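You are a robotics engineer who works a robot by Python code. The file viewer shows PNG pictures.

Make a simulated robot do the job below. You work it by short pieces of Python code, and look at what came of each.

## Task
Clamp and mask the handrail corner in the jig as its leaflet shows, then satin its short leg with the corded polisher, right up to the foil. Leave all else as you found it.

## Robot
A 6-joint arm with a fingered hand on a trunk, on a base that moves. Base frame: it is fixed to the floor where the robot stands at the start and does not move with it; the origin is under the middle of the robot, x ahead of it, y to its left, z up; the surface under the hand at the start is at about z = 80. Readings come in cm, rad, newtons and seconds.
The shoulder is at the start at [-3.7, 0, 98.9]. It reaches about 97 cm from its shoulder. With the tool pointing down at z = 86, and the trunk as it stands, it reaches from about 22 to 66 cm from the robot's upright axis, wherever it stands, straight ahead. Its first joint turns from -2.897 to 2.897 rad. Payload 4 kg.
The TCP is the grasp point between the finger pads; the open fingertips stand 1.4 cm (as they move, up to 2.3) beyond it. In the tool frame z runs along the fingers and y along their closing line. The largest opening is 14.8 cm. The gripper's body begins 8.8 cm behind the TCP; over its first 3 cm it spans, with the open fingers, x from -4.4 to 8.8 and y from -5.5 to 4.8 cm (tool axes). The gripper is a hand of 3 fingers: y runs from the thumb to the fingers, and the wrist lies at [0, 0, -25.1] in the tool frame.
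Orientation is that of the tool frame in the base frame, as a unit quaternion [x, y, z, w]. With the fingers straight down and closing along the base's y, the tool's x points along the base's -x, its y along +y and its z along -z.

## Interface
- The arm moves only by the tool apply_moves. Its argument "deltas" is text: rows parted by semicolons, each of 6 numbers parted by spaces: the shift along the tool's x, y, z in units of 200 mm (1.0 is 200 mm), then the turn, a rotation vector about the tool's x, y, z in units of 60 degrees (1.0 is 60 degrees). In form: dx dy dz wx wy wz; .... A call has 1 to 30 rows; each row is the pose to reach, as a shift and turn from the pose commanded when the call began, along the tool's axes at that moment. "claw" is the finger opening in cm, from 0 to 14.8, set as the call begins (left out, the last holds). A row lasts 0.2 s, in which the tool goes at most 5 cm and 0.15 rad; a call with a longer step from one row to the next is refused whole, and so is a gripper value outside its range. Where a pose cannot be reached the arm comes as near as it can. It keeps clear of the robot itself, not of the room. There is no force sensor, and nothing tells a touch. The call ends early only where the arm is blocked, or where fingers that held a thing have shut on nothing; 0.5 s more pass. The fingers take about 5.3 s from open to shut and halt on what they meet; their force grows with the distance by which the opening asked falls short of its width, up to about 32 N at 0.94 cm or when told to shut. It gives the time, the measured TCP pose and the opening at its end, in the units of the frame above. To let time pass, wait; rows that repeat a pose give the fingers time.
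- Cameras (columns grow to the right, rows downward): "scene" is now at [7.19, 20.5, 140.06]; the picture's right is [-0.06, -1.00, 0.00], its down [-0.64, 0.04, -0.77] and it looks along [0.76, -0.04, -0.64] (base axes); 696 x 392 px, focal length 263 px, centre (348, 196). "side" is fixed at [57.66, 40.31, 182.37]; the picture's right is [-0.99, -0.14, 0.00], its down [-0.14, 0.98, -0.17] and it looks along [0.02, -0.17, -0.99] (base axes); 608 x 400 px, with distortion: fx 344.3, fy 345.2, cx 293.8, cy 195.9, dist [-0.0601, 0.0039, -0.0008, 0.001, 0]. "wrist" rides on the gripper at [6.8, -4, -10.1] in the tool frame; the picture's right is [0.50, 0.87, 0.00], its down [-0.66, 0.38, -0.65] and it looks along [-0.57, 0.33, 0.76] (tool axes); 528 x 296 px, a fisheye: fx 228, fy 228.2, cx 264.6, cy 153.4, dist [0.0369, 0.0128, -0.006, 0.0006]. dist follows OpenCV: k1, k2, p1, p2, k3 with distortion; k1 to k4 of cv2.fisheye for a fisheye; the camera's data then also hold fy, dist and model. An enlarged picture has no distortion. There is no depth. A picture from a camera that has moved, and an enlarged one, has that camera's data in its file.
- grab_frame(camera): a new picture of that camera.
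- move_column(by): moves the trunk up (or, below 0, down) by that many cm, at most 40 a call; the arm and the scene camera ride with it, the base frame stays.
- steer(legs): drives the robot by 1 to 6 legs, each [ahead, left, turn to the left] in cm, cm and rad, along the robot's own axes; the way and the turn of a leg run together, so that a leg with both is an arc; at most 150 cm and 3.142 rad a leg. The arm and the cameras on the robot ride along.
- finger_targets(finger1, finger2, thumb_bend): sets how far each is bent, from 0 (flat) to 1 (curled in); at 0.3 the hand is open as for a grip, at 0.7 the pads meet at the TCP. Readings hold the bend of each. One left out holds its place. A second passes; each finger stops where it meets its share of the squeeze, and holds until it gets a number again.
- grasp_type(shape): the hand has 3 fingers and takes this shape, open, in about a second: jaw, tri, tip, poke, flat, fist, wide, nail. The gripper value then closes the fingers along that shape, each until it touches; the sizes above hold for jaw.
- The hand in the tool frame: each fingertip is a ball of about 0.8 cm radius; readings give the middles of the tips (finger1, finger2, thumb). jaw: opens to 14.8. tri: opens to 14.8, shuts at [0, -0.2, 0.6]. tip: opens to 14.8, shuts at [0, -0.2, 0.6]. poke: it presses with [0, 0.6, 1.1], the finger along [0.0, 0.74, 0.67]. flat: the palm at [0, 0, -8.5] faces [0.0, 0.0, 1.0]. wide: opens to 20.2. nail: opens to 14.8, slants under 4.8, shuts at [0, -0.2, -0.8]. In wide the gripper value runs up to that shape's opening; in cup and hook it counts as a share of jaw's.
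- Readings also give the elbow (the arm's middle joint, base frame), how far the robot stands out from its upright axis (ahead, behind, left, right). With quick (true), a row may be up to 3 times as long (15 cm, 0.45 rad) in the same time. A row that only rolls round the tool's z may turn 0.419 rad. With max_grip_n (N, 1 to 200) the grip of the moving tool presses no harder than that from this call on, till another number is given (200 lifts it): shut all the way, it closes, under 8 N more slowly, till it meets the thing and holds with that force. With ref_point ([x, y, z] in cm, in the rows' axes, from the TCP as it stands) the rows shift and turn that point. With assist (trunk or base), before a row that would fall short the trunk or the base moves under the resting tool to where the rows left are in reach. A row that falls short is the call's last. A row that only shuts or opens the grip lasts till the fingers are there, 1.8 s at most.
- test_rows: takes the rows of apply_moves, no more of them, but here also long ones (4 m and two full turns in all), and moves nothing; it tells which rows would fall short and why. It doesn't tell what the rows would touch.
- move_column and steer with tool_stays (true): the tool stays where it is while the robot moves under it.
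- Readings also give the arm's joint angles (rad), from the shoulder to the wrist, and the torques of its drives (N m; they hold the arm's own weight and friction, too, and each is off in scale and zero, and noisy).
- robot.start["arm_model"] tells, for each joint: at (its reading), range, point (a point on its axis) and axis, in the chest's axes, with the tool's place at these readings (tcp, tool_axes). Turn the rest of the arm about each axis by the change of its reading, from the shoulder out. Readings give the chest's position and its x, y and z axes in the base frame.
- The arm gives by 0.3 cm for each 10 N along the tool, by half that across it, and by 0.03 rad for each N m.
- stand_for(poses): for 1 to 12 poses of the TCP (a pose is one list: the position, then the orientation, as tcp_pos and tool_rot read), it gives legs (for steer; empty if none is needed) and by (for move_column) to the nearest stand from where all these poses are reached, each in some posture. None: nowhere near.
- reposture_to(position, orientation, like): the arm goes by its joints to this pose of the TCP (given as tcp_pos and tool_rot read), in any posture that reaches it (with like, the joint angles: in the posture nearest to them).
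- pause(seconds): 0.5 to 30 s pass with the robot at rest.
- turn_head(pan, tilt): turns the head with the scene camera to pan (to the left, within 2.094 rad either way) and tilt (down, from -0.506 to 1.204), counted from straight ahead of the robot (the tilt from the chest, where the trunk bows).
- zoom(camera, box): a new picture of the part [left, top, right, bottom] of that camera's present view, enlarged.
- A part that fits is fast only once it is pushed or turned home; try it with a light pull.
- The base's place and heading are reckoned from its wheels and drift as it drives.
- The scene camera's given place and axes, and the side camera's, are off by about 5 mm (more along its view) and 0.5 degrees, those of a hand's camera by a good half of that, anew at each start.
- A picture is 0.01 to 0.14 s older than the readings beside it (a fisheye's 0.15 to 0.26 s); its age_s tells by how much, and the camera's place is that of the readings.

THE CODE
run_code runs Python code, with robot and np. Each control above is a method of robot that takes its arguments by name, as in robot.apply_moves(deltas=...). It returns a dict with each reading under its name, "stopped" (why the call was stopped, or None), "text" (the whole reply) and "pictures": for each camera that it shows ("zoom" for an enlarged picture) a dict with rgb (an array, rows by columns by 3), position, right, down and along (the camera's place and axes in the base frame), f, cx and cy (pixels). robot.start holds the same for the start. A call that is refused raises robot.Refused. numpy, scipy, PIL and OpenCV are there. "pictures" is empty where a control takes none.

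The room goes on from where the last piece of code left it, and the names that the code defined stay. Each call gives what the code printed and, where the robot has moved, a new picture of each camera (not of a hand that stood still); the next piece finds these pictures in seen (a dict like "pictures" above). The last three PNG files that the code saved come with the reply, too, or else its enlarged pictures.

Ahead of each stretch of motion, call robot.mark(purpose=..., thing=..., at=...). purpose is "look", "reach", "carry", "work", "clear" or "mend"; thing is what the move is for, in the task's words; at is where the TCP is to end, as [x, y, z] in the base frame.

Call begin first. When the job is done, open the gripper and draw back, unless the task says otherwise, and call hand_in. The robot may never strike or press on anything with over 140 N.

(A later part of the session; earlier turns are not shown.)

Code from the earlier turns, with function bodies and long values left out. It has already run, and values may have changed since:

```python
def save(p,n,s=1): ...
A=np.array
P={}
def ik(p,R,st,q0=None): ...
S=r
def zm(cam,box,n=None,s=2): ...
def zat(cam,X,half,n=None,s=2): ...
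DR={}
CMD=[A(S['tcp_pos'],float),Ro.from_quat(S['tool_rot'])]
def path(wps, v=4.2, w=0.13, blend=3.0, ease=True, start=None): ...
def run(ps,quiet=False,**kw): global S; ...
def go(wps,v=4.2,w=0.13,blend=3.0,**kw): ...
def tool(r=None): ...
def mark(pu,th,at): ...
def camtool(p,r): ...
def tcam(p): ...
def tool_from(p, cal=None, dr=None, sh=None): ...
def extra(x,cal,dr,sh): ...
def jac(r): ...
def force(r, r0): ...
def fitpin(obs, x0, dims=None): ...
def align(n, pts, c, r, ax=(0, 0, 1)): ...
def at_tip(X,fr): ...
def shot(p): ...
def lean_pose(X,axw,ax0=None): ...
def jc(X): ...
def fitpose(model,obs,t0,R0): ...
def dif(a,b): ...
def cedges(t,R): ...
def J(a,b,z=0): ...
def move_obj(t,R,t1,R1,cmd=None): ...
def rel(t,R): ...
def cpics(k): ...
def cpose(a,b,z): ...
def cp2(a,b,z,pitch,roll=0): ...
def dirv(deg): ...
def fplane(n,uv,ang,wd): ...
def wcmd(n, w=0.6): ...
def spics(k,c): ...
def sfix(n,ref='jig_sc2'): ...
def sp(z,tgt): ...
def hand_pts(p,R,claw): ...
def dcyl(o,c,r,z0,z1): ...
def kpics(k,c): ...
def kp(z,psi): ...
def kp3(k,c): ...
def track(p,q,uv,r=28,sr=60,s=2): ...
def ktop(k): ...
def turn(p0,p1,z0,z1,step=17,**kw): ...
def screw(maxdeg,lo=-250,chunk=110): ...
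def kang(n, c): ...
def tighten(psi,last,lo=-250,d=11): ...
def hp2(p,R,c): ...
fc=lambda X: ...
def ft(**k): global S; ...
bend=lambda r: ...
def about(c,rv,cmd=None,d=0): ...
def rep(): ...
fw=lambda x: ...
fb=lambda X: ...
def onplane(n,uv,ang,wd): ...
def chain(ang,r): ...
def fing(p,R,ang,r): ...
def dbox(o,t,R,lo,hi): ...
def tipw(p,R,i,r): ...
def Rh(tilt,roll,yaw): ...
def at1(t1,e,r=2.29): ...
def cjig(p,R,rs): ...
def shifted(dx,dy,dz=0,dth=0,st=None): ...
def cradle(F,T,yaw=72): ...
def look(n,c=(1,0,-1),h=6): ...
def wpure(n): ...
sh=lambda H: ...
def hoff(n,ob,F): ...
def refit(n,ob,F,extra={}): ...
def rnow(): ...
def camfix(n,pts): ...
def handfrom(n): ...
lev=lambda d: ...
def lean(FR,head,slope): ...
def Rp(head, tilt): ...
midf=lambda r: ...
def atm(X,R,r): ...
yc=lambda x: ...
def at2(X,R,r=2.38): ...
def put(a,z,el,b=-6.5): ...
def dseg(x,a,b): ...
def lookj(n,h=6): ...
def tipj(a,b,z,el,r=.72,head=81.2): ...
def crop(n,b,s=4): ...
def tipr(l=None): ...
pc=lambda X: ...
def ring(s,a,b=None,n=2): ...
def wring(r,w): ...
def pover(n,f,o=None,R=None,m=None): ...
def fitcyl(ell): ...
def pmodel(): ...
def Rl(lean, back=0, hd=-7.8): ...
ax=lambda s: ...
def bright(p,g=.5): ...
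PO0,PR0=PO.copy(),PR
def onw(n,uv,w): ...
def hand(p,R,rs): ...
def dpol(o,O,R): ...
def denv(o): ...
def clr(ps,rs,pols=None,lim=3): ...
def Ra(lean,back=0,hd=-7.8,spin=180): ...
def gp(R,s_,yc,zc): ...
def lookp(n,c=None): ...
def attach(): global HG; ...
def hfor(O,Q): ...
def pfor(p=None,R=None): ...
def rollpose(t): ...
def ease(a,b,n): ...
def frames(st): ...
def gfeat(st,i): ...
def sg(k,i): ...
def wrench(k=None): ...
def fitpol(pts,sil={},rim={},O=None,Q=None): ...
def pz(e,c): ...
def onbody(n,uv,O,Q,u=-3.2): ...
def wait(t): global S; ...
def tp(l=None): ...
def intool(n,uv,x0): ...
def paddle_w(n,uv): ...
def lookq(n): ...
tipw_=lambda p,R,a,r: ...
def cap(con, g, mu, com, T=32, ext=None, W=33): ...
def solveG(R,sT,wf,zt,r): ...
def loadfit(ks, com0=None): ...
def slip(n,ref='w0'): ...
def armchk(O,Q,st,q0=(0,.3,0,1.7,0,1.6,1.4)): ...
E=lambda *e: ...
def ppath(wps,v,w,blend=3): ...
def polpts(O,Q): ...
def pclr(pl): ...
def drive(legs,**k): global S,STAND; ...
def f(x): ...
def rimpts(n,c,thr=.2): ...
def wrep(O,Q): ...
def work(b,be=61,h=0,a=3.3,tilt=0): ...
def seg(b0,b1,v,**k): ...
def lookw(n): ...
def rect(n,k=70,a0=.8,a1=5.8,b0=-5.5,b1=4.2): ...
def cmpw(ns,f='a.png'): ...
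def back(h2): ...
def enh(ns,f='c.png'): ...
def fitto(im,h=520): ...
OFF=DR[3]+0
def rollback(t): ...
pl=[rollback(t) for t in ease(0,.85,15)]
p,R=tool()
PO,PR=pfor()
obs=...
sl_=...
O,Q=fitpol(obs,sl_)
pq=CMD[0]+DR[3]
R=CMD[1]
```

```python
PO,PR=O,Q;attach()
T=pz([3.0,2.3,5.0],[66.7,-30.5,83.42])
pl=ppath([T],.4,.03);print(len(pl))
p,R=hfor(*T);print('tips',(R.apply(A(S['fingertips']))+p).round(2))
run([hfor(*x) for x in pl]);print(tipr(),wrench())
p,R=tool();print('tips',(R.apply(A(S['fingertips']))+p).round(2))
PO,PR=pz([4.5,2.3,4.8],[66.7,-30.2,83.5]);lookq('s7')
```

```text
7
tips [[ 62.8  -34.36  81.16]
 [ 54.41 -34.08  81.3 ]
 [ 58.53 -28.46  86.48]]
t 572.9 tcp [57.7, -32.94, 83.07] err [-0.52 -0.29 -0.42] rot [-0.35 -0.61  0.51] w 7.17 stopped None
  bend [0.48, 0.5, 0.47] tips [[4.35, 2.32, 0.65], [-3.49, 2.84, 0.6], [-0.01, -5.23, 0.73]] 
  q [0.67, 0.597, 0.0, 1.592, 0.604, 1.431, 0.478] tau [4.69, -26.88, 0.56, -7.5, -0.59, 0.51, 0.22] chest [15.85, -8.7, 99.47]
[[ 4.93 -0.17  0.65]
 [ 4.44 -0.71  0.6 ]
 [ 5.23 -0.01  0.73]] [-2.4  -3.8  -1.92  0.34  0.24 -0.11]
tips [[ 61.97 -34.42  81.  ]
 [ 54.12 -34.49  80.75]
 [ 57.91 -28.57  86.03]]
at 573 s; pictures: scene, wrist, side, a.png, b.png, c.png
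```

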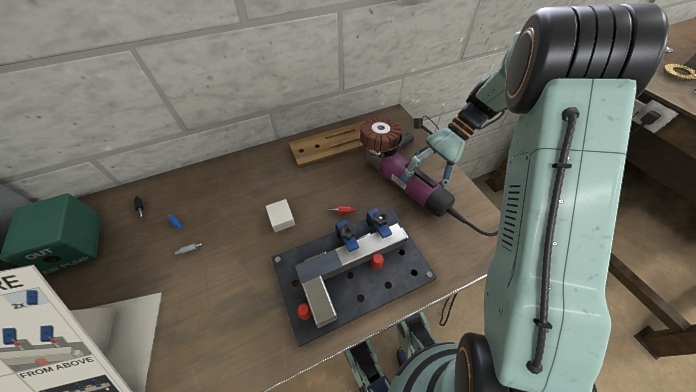

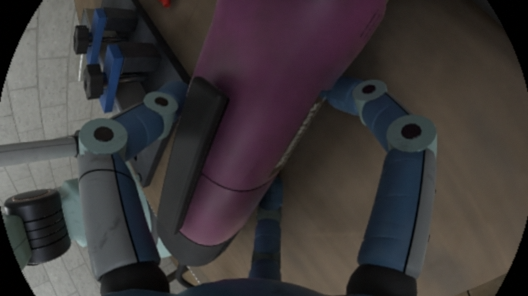

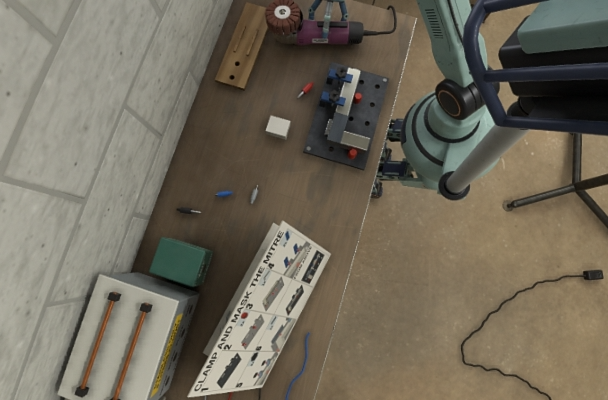

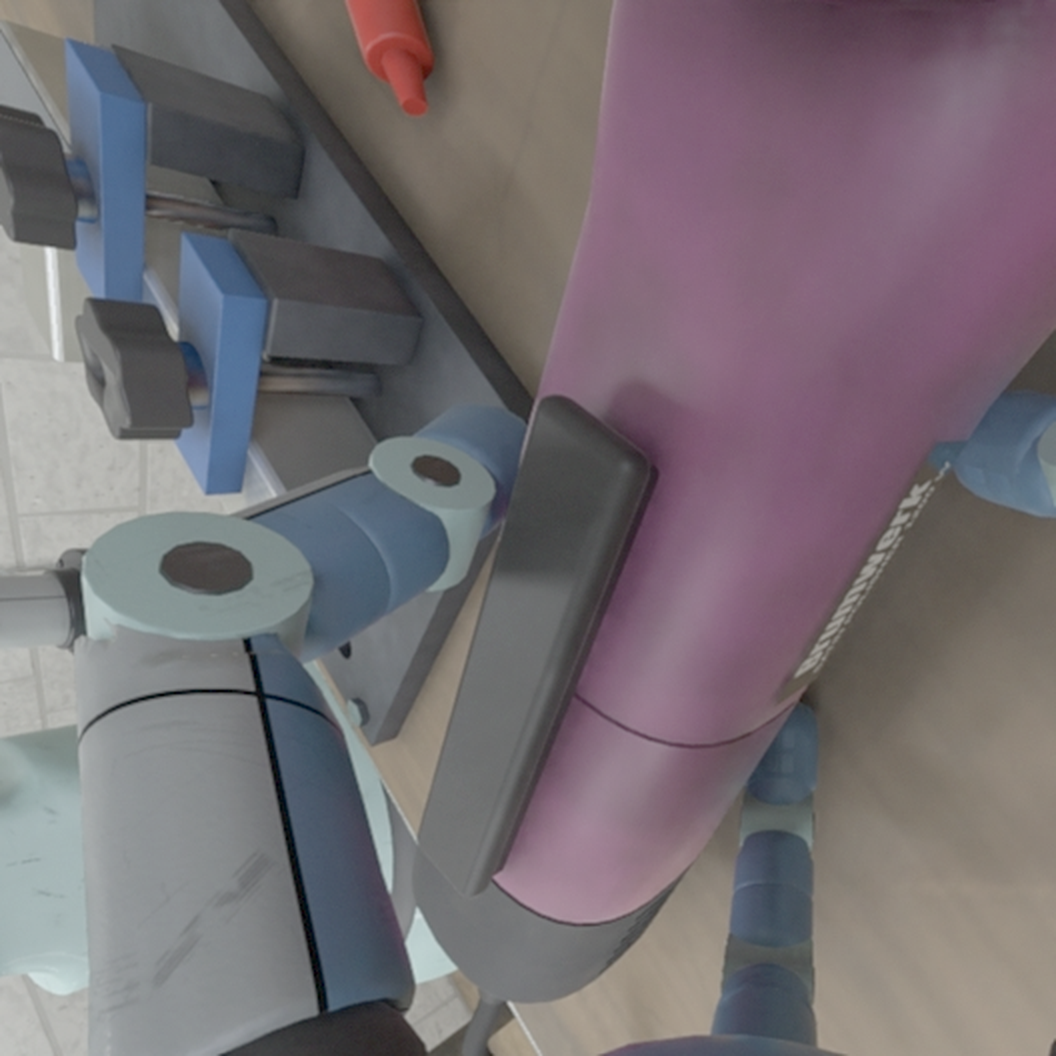

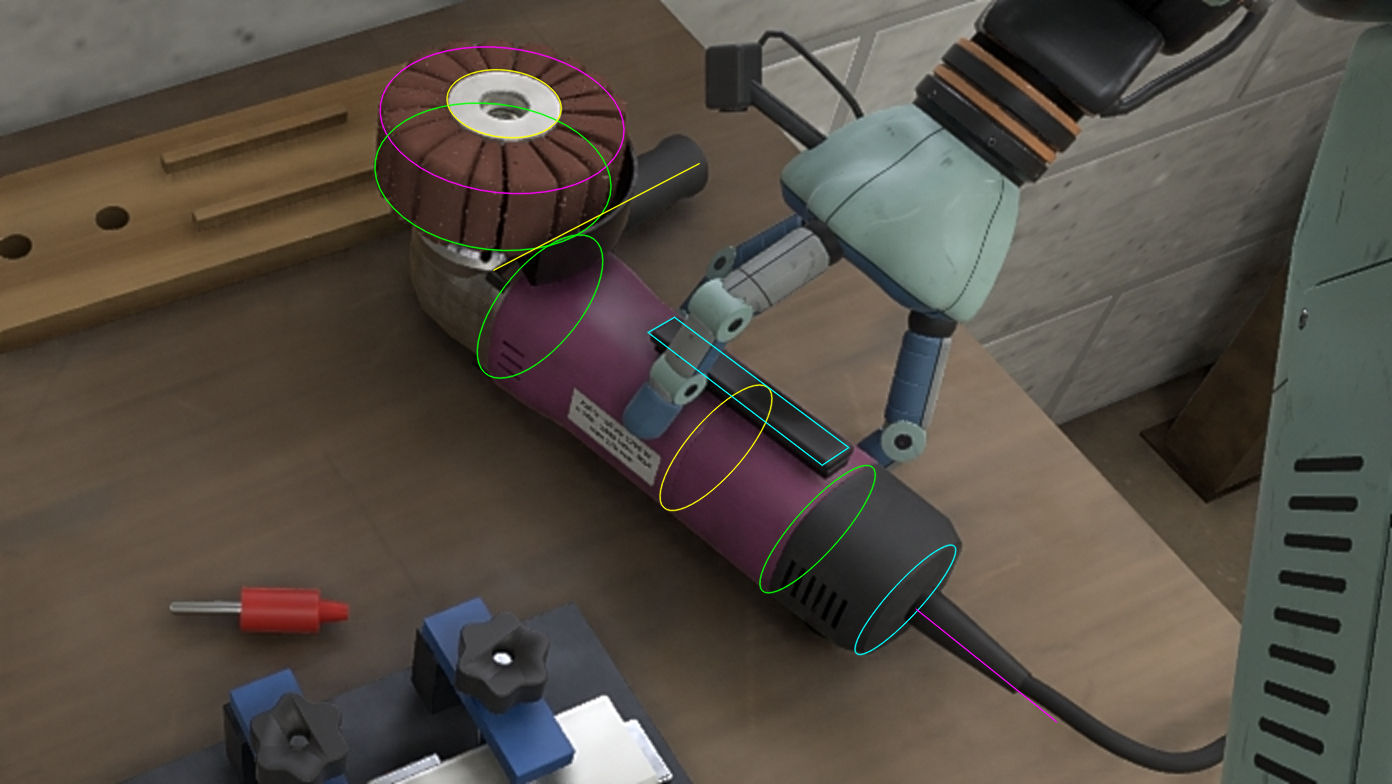

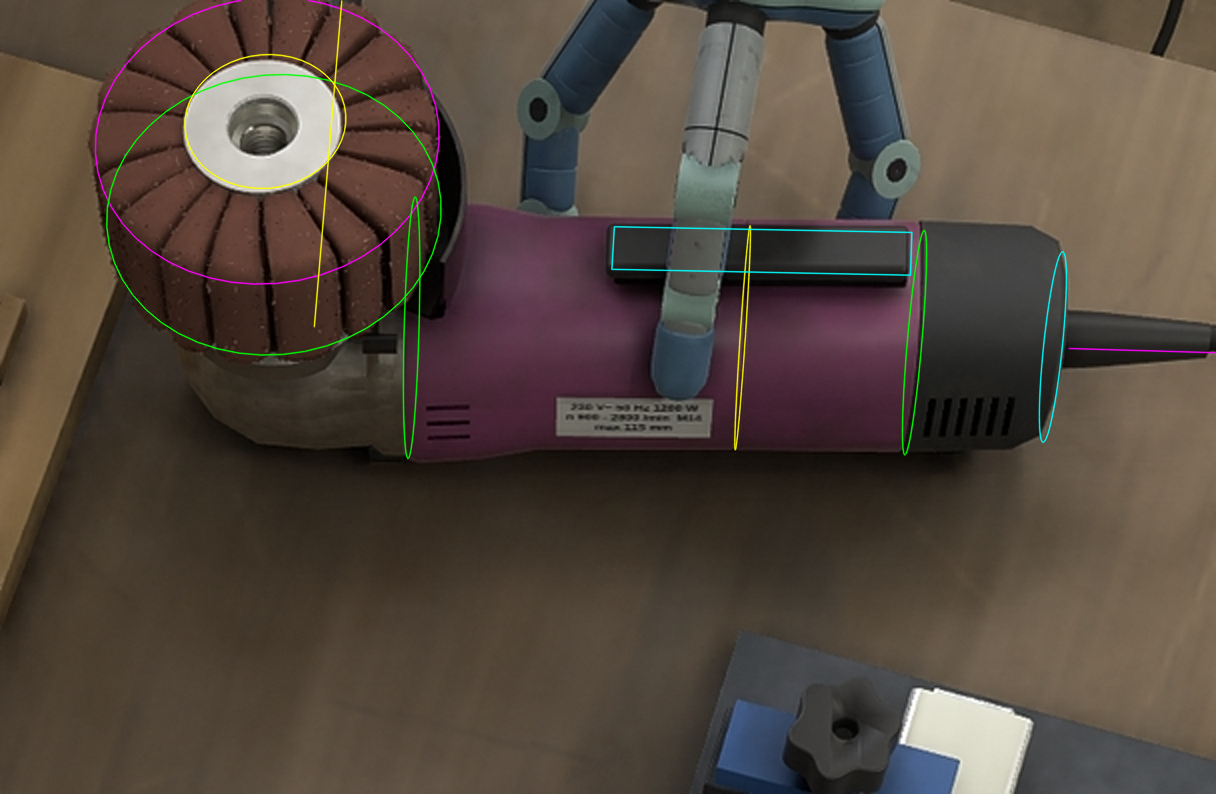

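```python
p,R=CMD
pend=p+R.apply([0,0,-9])+[-4,2,14]
mark('clear','corded polisher',pend)
ps=[(p+A([0,0,.38])*np.interp(i,[0,2,7],[0,.15,1])+R.apply([0,0,-.6])*np.interp(i,[0,5,9],[0,0,1]),R) for i in range(1,10)]
run(ps,claw=12.5);print(tipr(),wrench())
lookq('s8')
pq=CMD[0]+DR[3]
clr([(pq+R.apply([0,0,-d]),R) for d in np.arange(0,8,.5)],[t[0] for t in tipr()],lim=2)
```

```text
t 576.2 tcp [57.82, -33.28, 84.23] err [-0.39 -0.22 -0.09] rot [-0.61 -0.5  -0.06] w 12.72 stopped None
  bend [0.33, 0.36, 0.35] tips [[6.3, 4.25, 0.5], [-6.27, 3.46, 0.64], [0.0, -7.02, 0.66]] 
  q [0.679, 0.586, 0.0, 1.58, 0.602, 1.449, 0.492] tau [2.61, -27.19, 0.78, -6.85, -0.05, 0.89, 0.07] chest [15.83, -8.73, 99.47]
[[7.58 0.53 0.5 ]
 [7.16 0.14 0.64]
 [7.02 0.   0.66]] [-1.44  0.54 -2.01  0.13  0.04 -0.07]
f1-body 1.18@0; f1-table 0.48@0; f2-body -0.04@0; f2-table 0.86@0; th-body 1.94@0; th-pad 1.88@0;
at 576 s; pictures: scene, wrist, side, a.png, b.png, c.png
```

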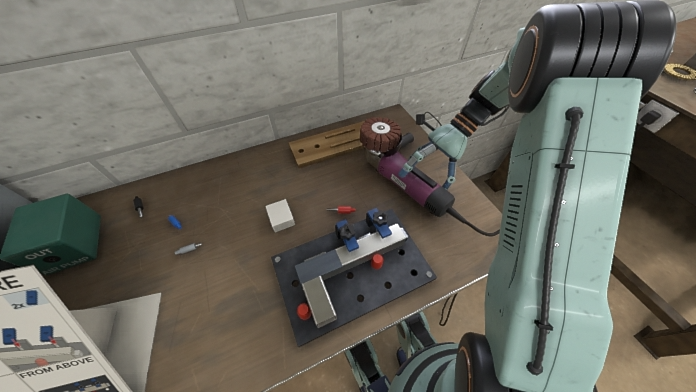

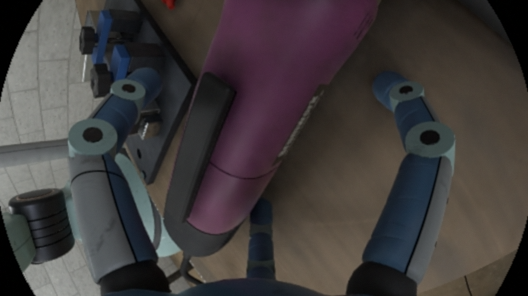

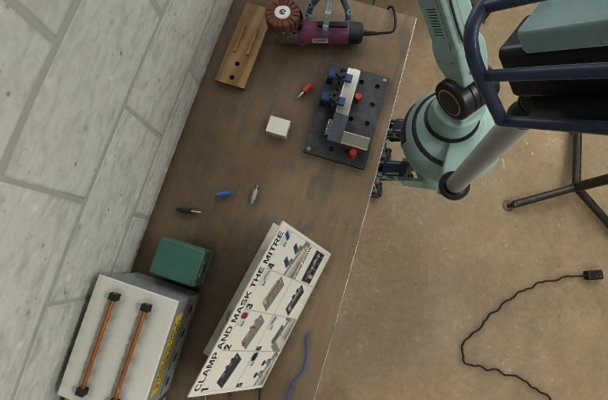

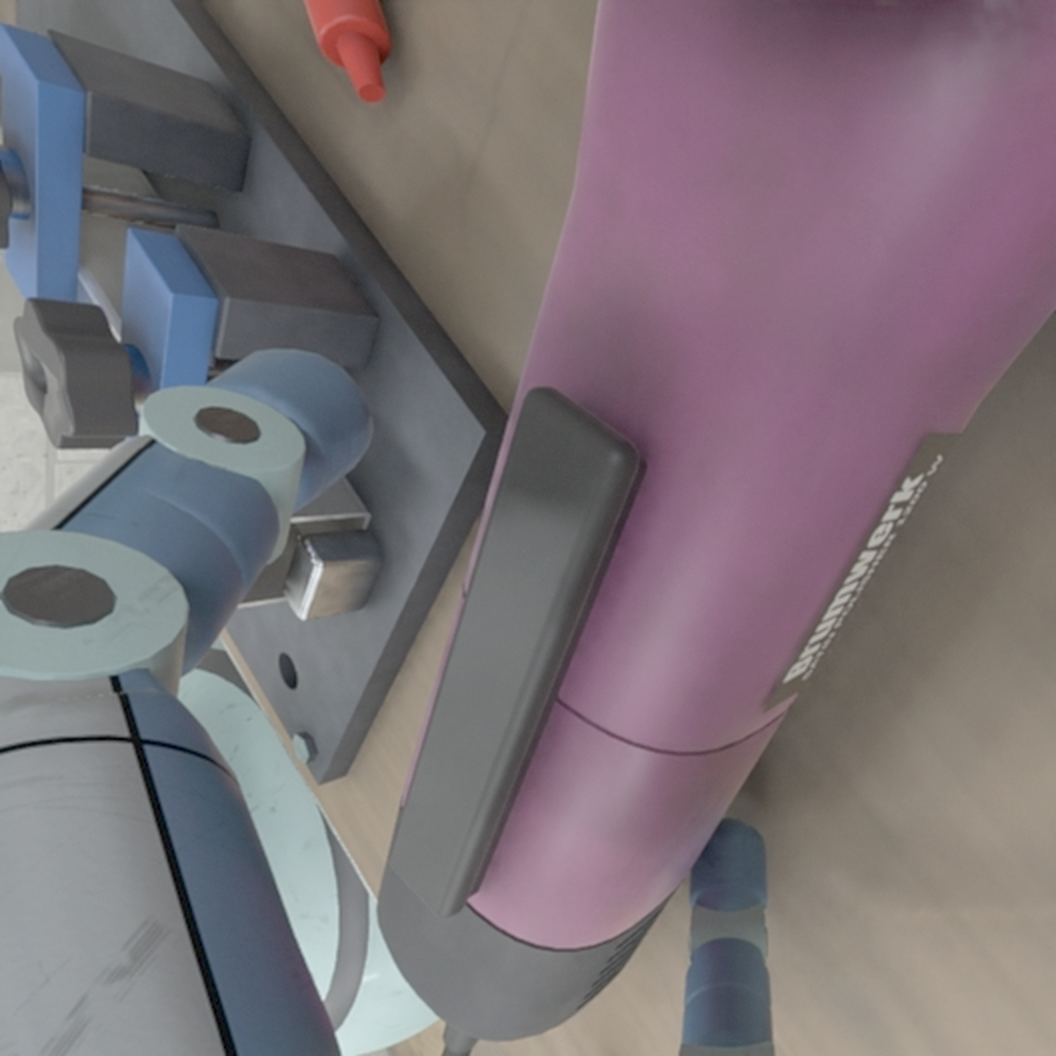

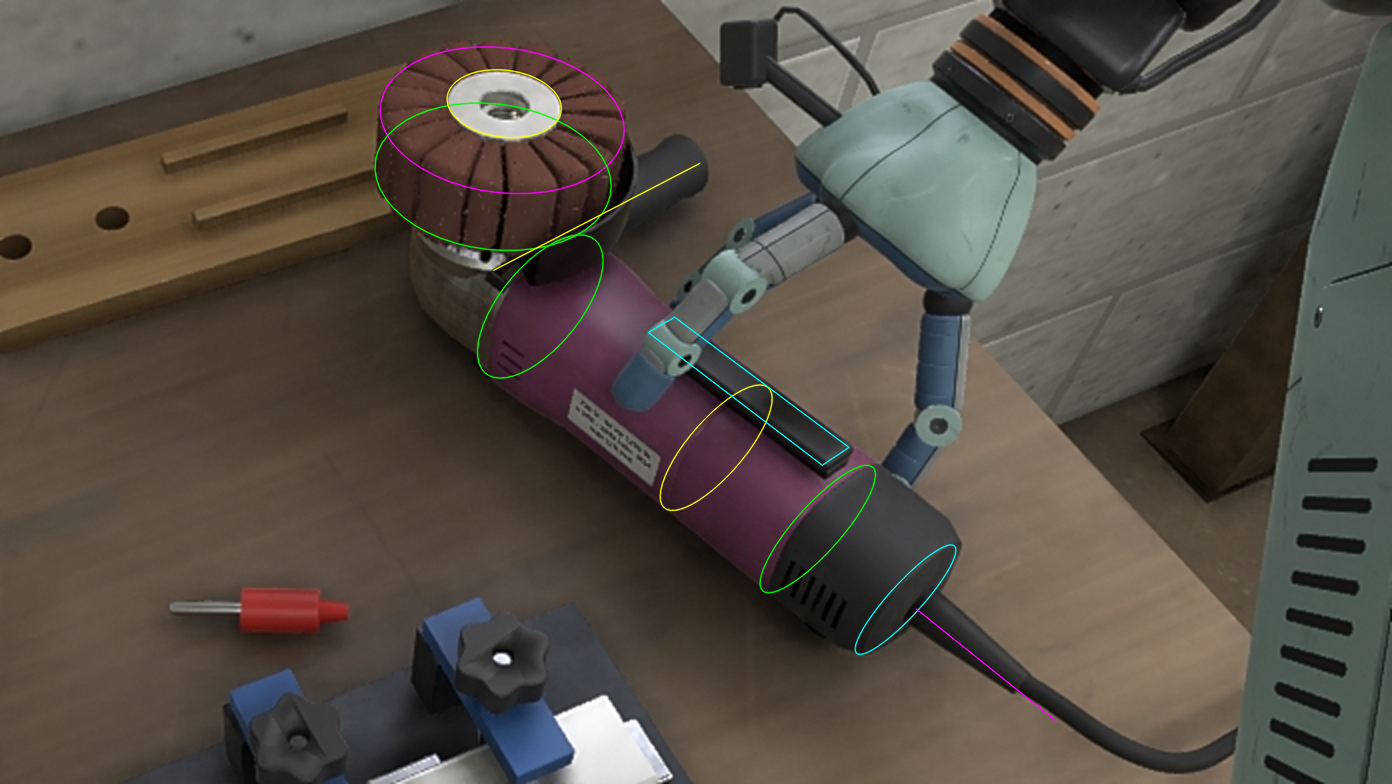

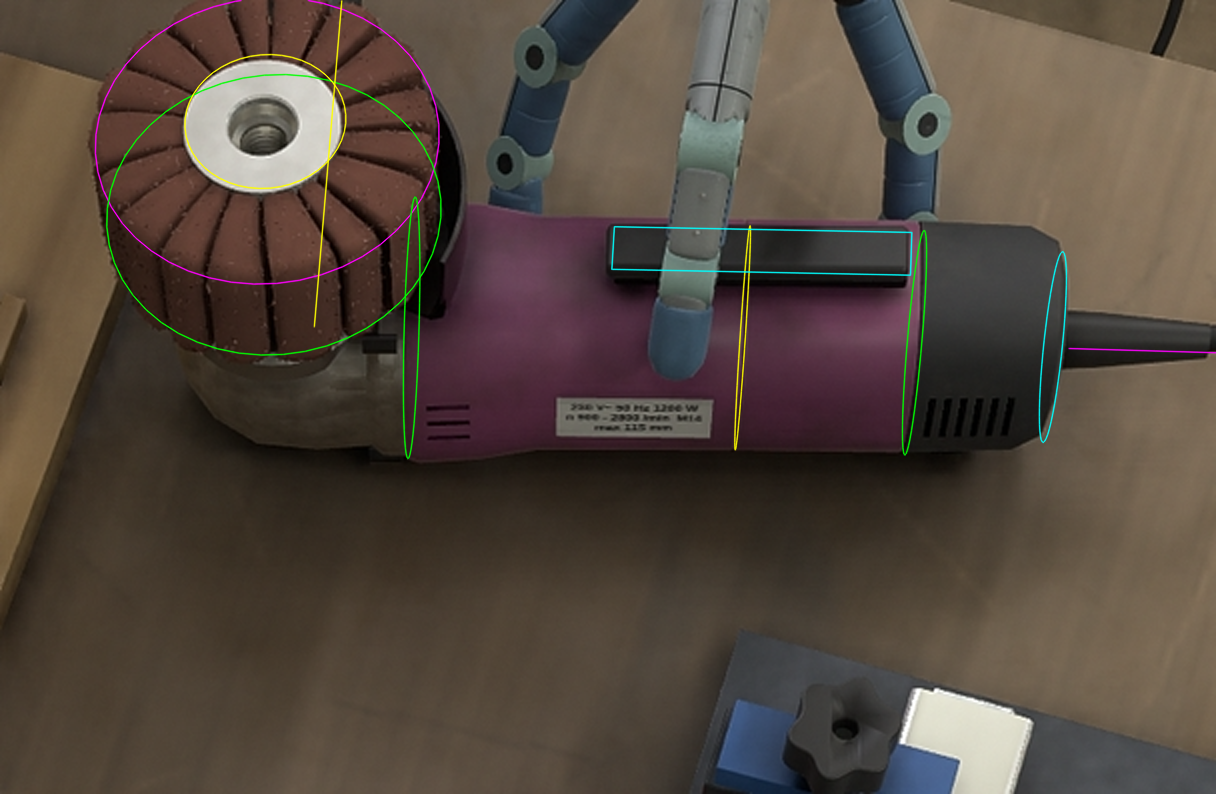

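```python
p,R=CMD
w1=p+R.apply([0,.7,-1.8]);w2=p+R.apply([0,.9,-7]);pend=w2+[-5,1,15]
ps=path([(w1,R),(w2,R),(pend,Ra(25,0,-3))],v=2.6,w=.08,blend=3)
clr([(a+DR[3],b) for a,b in ps],[7.3,7.2,7.2],lim=2);print(len(ps),ik(*ps[-1],S))
mark('clear','corded polisher',pend)
run(ps,claw=14.8)
P['f1d']=zat('side',J(14,-8,2),20,'a.png');P['f1s']=zat('scene',J(14,-6,2),16,'b.png');P['f2s']=zat('scene',ax(-10)+[0,3,1],19,'c.png');P['f2d']=zat('side',ax(-11),19)
```

```text
f1-body 1.62@0; f1-table 0.95@0; f2-body 0.40@0; f2-table 1.23@0; th-pad 1.73@1;
11 (array([0.78, 0.22, 0.  , 1.48, 0.41, 1.66, 0.63]), 0.0)
t 578.8 tcp [52.42, -37.73, 103.68] err [-0.59 -0.3  -0.21] rot [-0.27  0.01 -0.17] w 14.8 stopped None
  bend [0.3, 0.3, 0.3] tips [[7.08, 4.13, 0.53], [-7.08, 4.16, 0.67], [0.0, -8.22, 0.65]] 
  q [0.796, 0.215, 0.0, 1.491, 0.403, 1.646, 0.616] tau [2.46, -21.8, 0.7, -10.24, 0.21, 0.63, -0.04] chest [15.84, -8.73, 99.47]
at 579 s; pictures: scene, wrist, side, a.png, b.png, c.png
```

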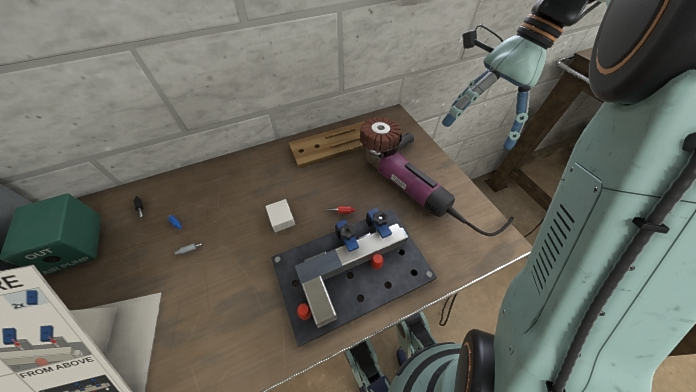

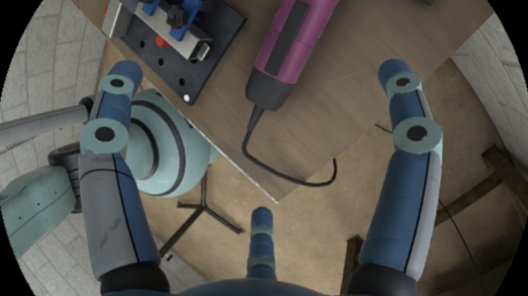

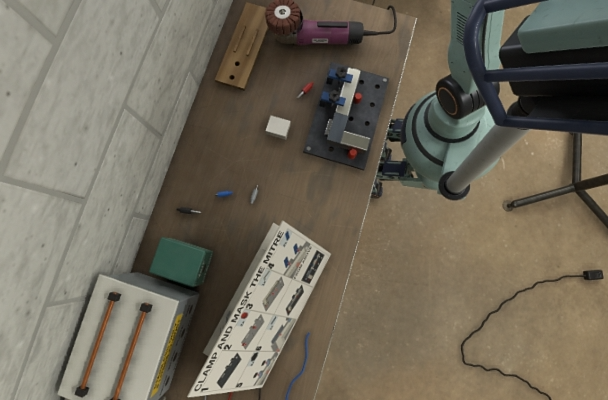

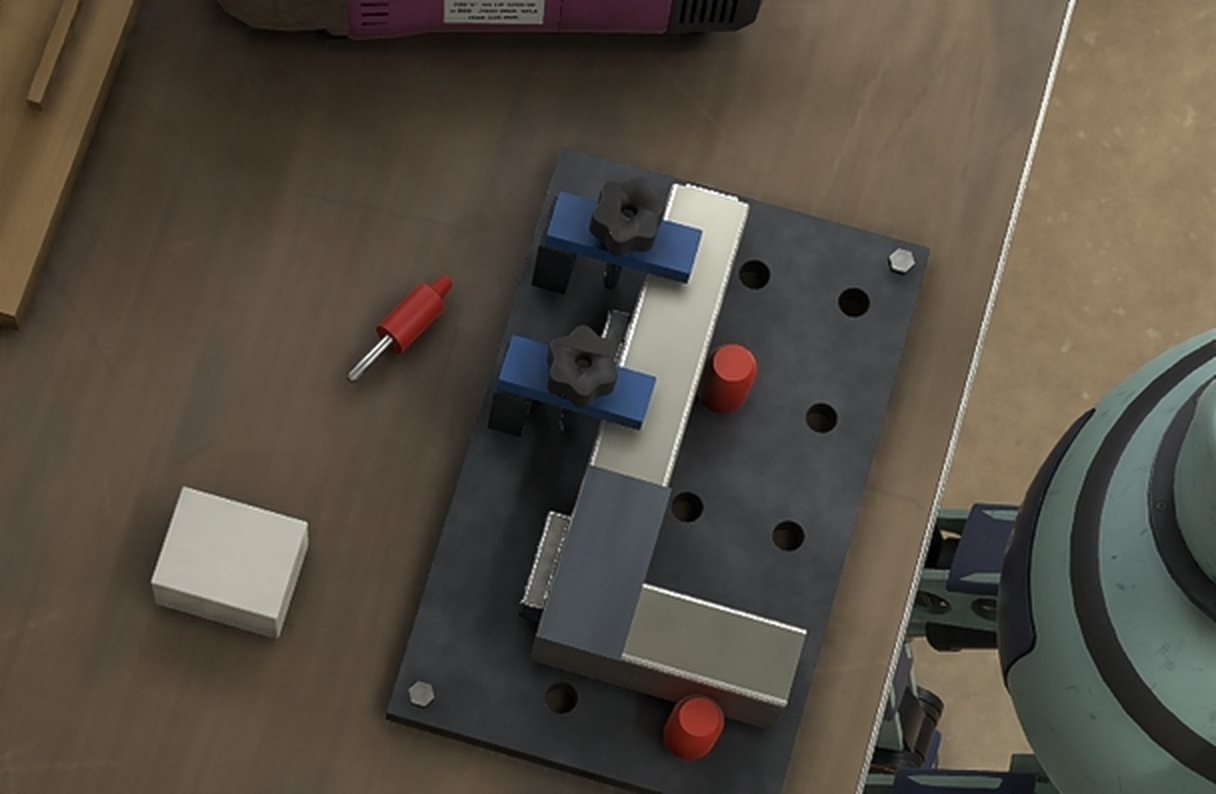

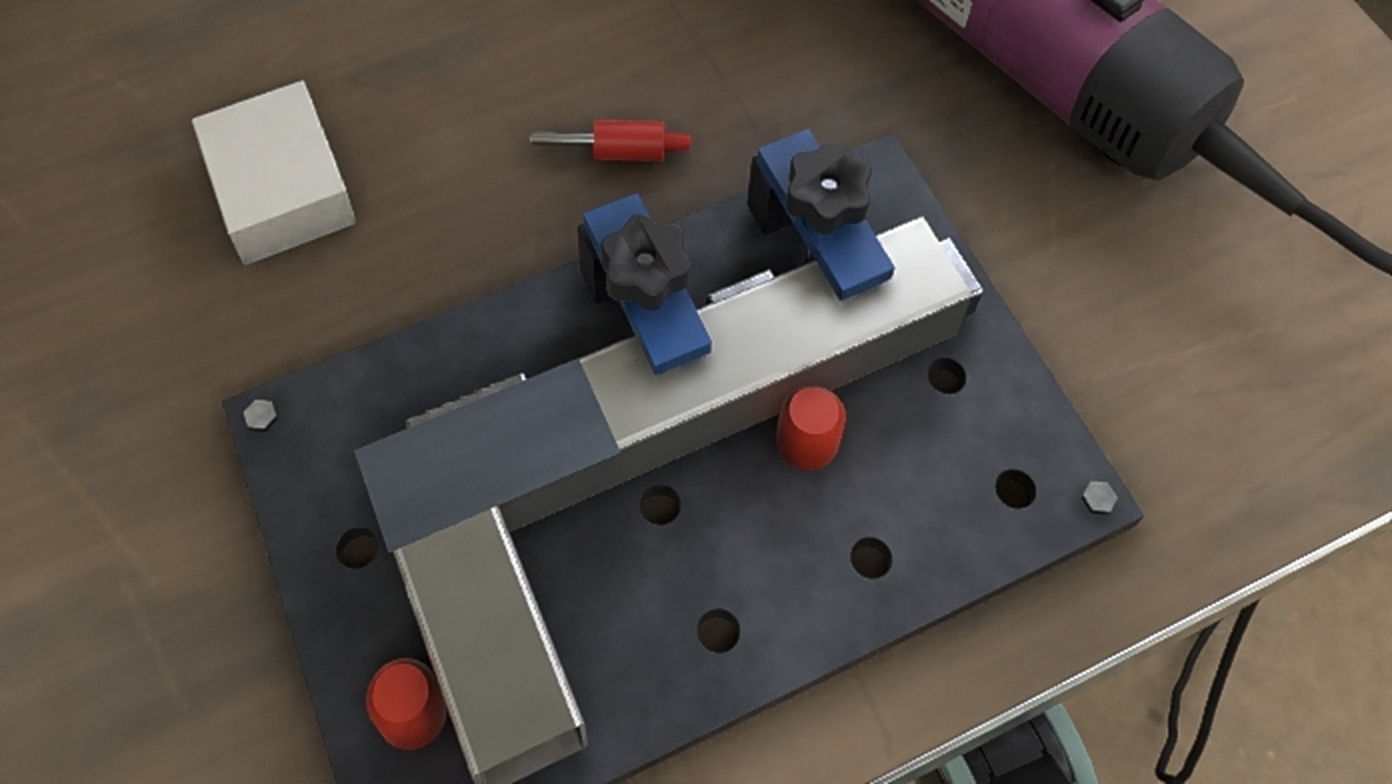

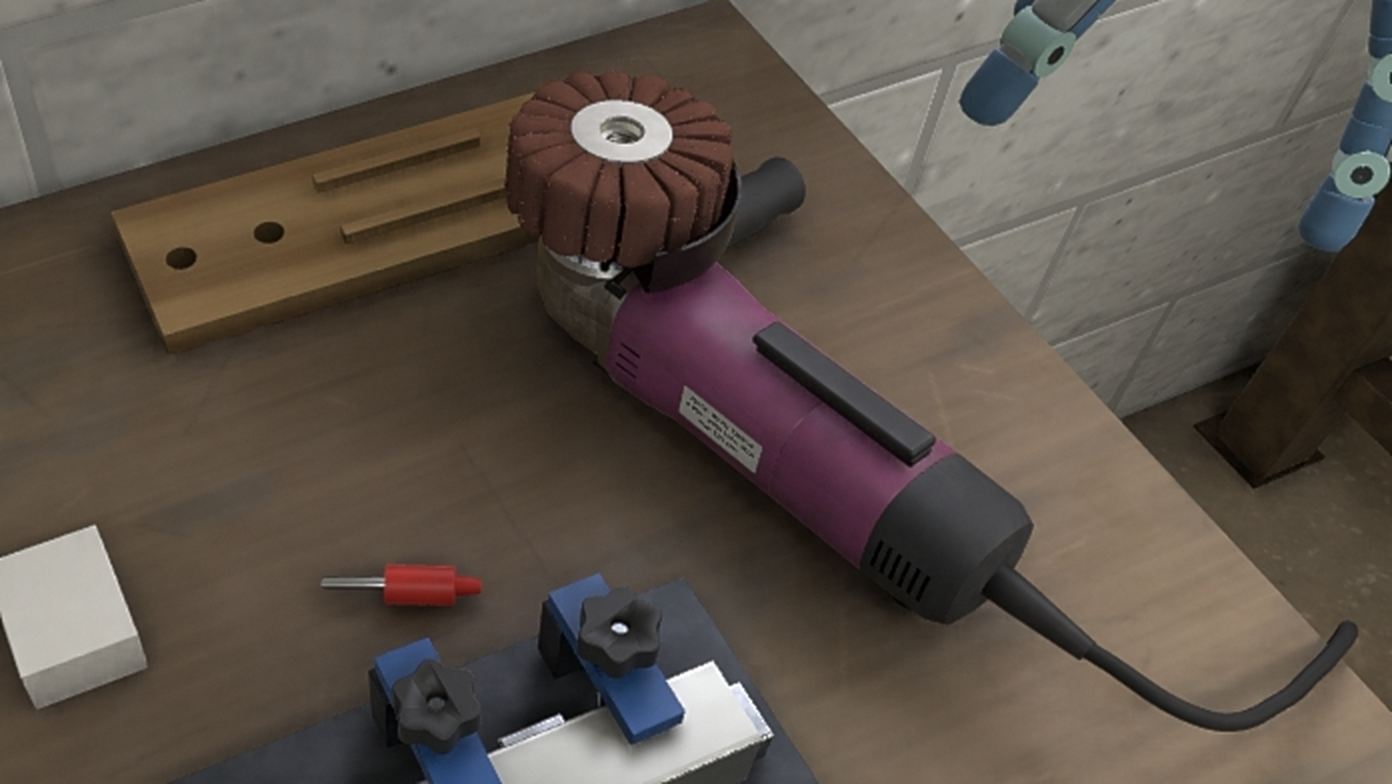

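```python
a=robot.start['pictures']['side']['rgb'];b=seen['side']['rgb']
save(np.vstack([a,b]),'a.png',2)
q=zm('side',[185,215,335,400]);save(np.ascontiguousarray(np.rot90(q['rgb'],-1)),'b.png',3)
obs={'s8d':{'hub':(263,125),'FR':(611,229),'FL':(609,270),'RR':(907,230),'RL':(905,273)},'s8s':{'hub':(504,105),'RR':(848,448),'RL':(823,467)}}
O,Q=fitpol(obs,{'s8d':[(600,218),(800,220),(980,225),(600,449),(800,451),(990,449)]})
print([np.linalg.norm(O+Q.apply([s_,0,0])-PO0-PR0.apply([s_,0,0])).round(1) for s_ in(0,-9,-15,-24)],np.degrees((Q*PR0.inv()).magnitude()))
```

```text
fit [ 71.34 -29.99  83.09] [5.3 1.8 3.9] sd 0.05 max 0.16
[np.float64(3.2), np.float64(1.2), np.float64(0.4), np.float64(2.3)] 13.15236933416118
at 579 s; pictures: a.png, b.png
```

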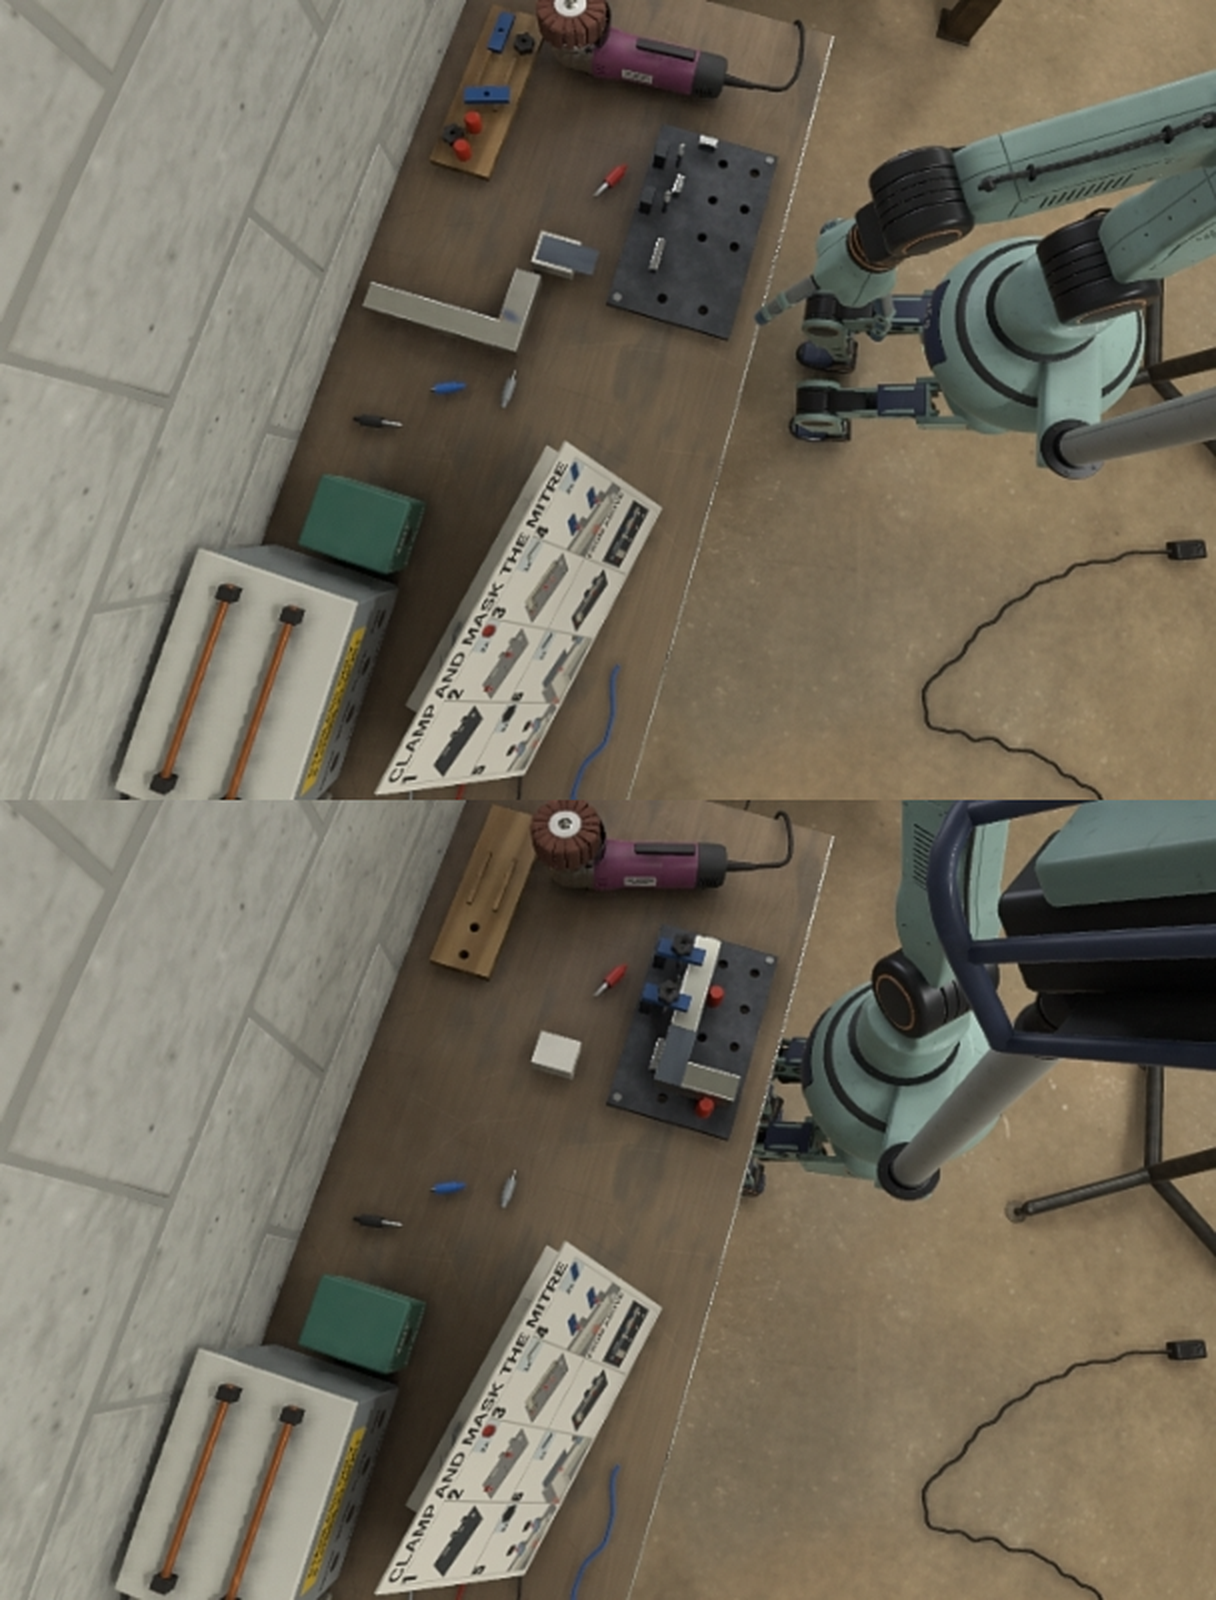

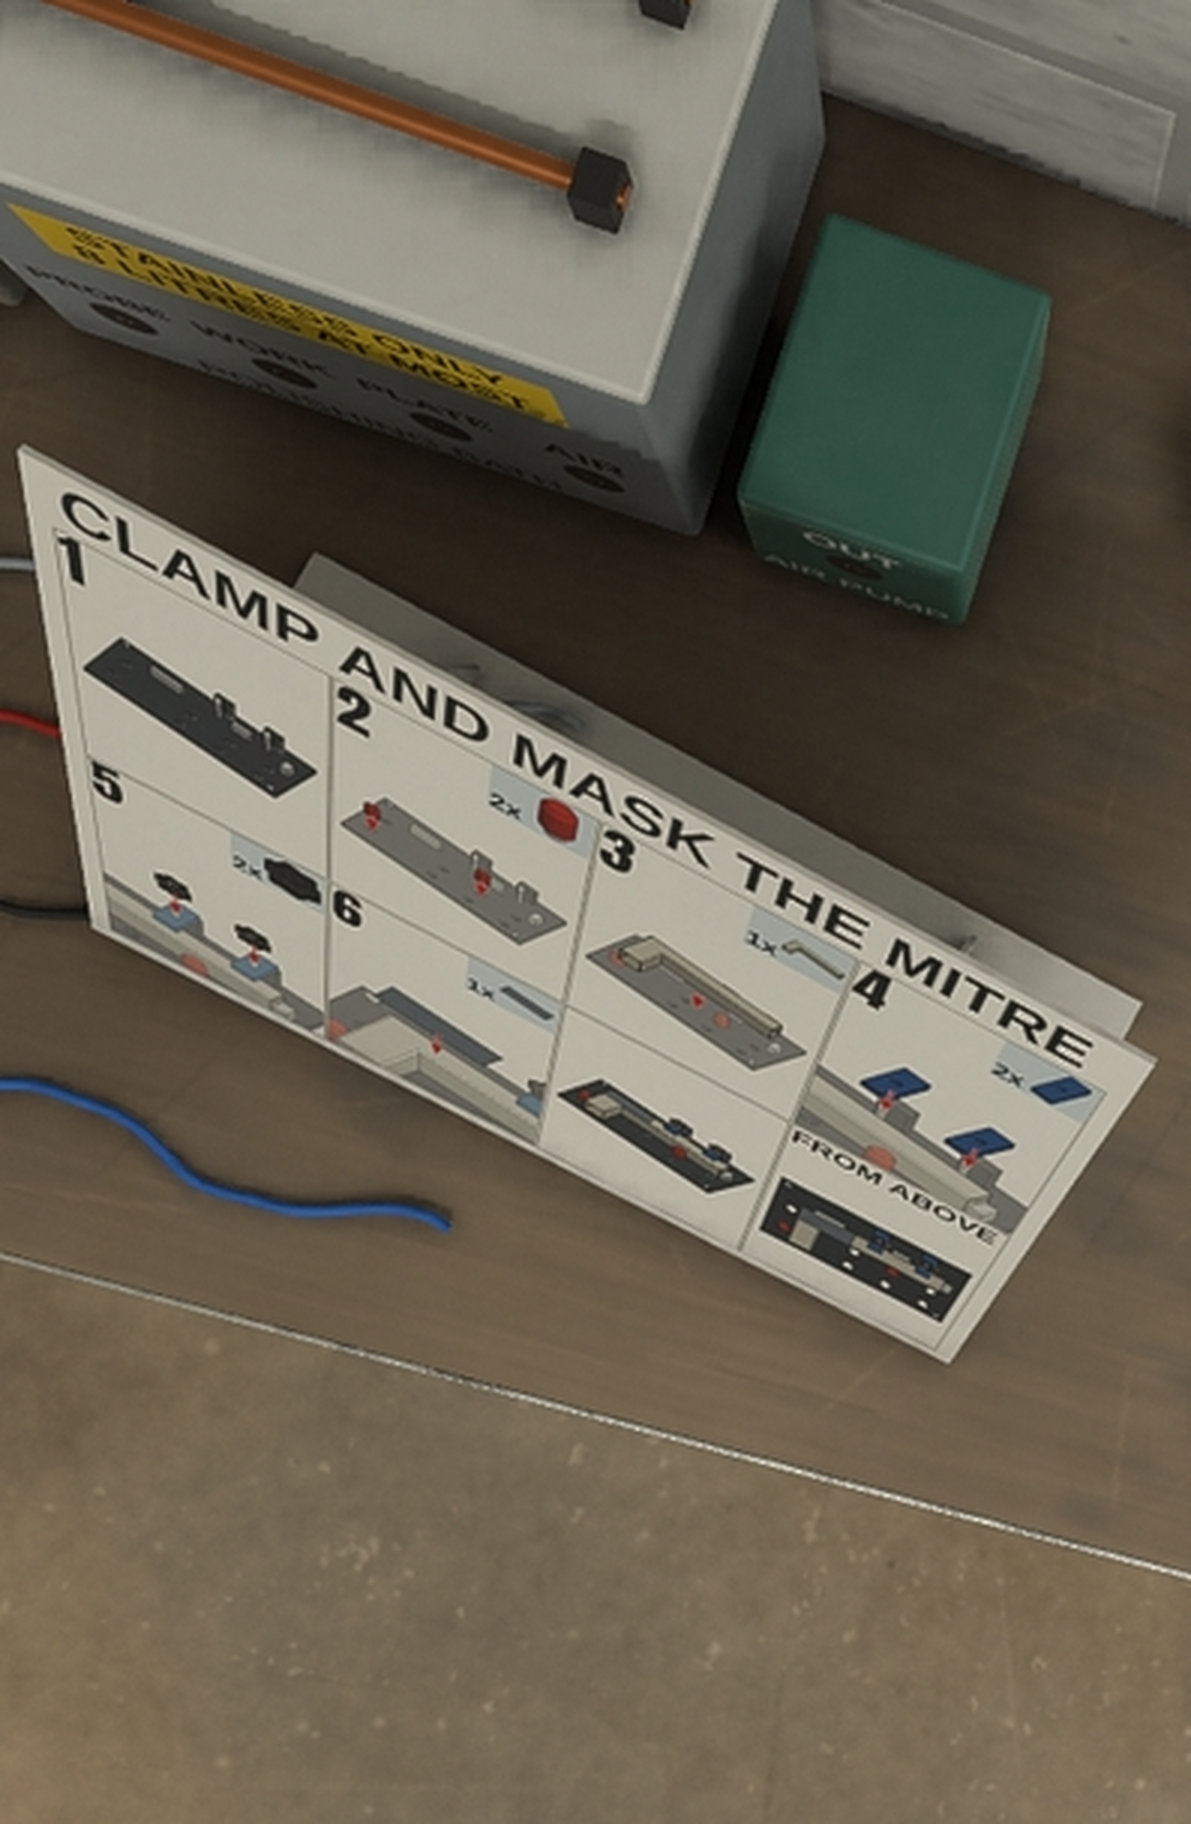

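Request:
hand_in()

```text
Handed in.
```

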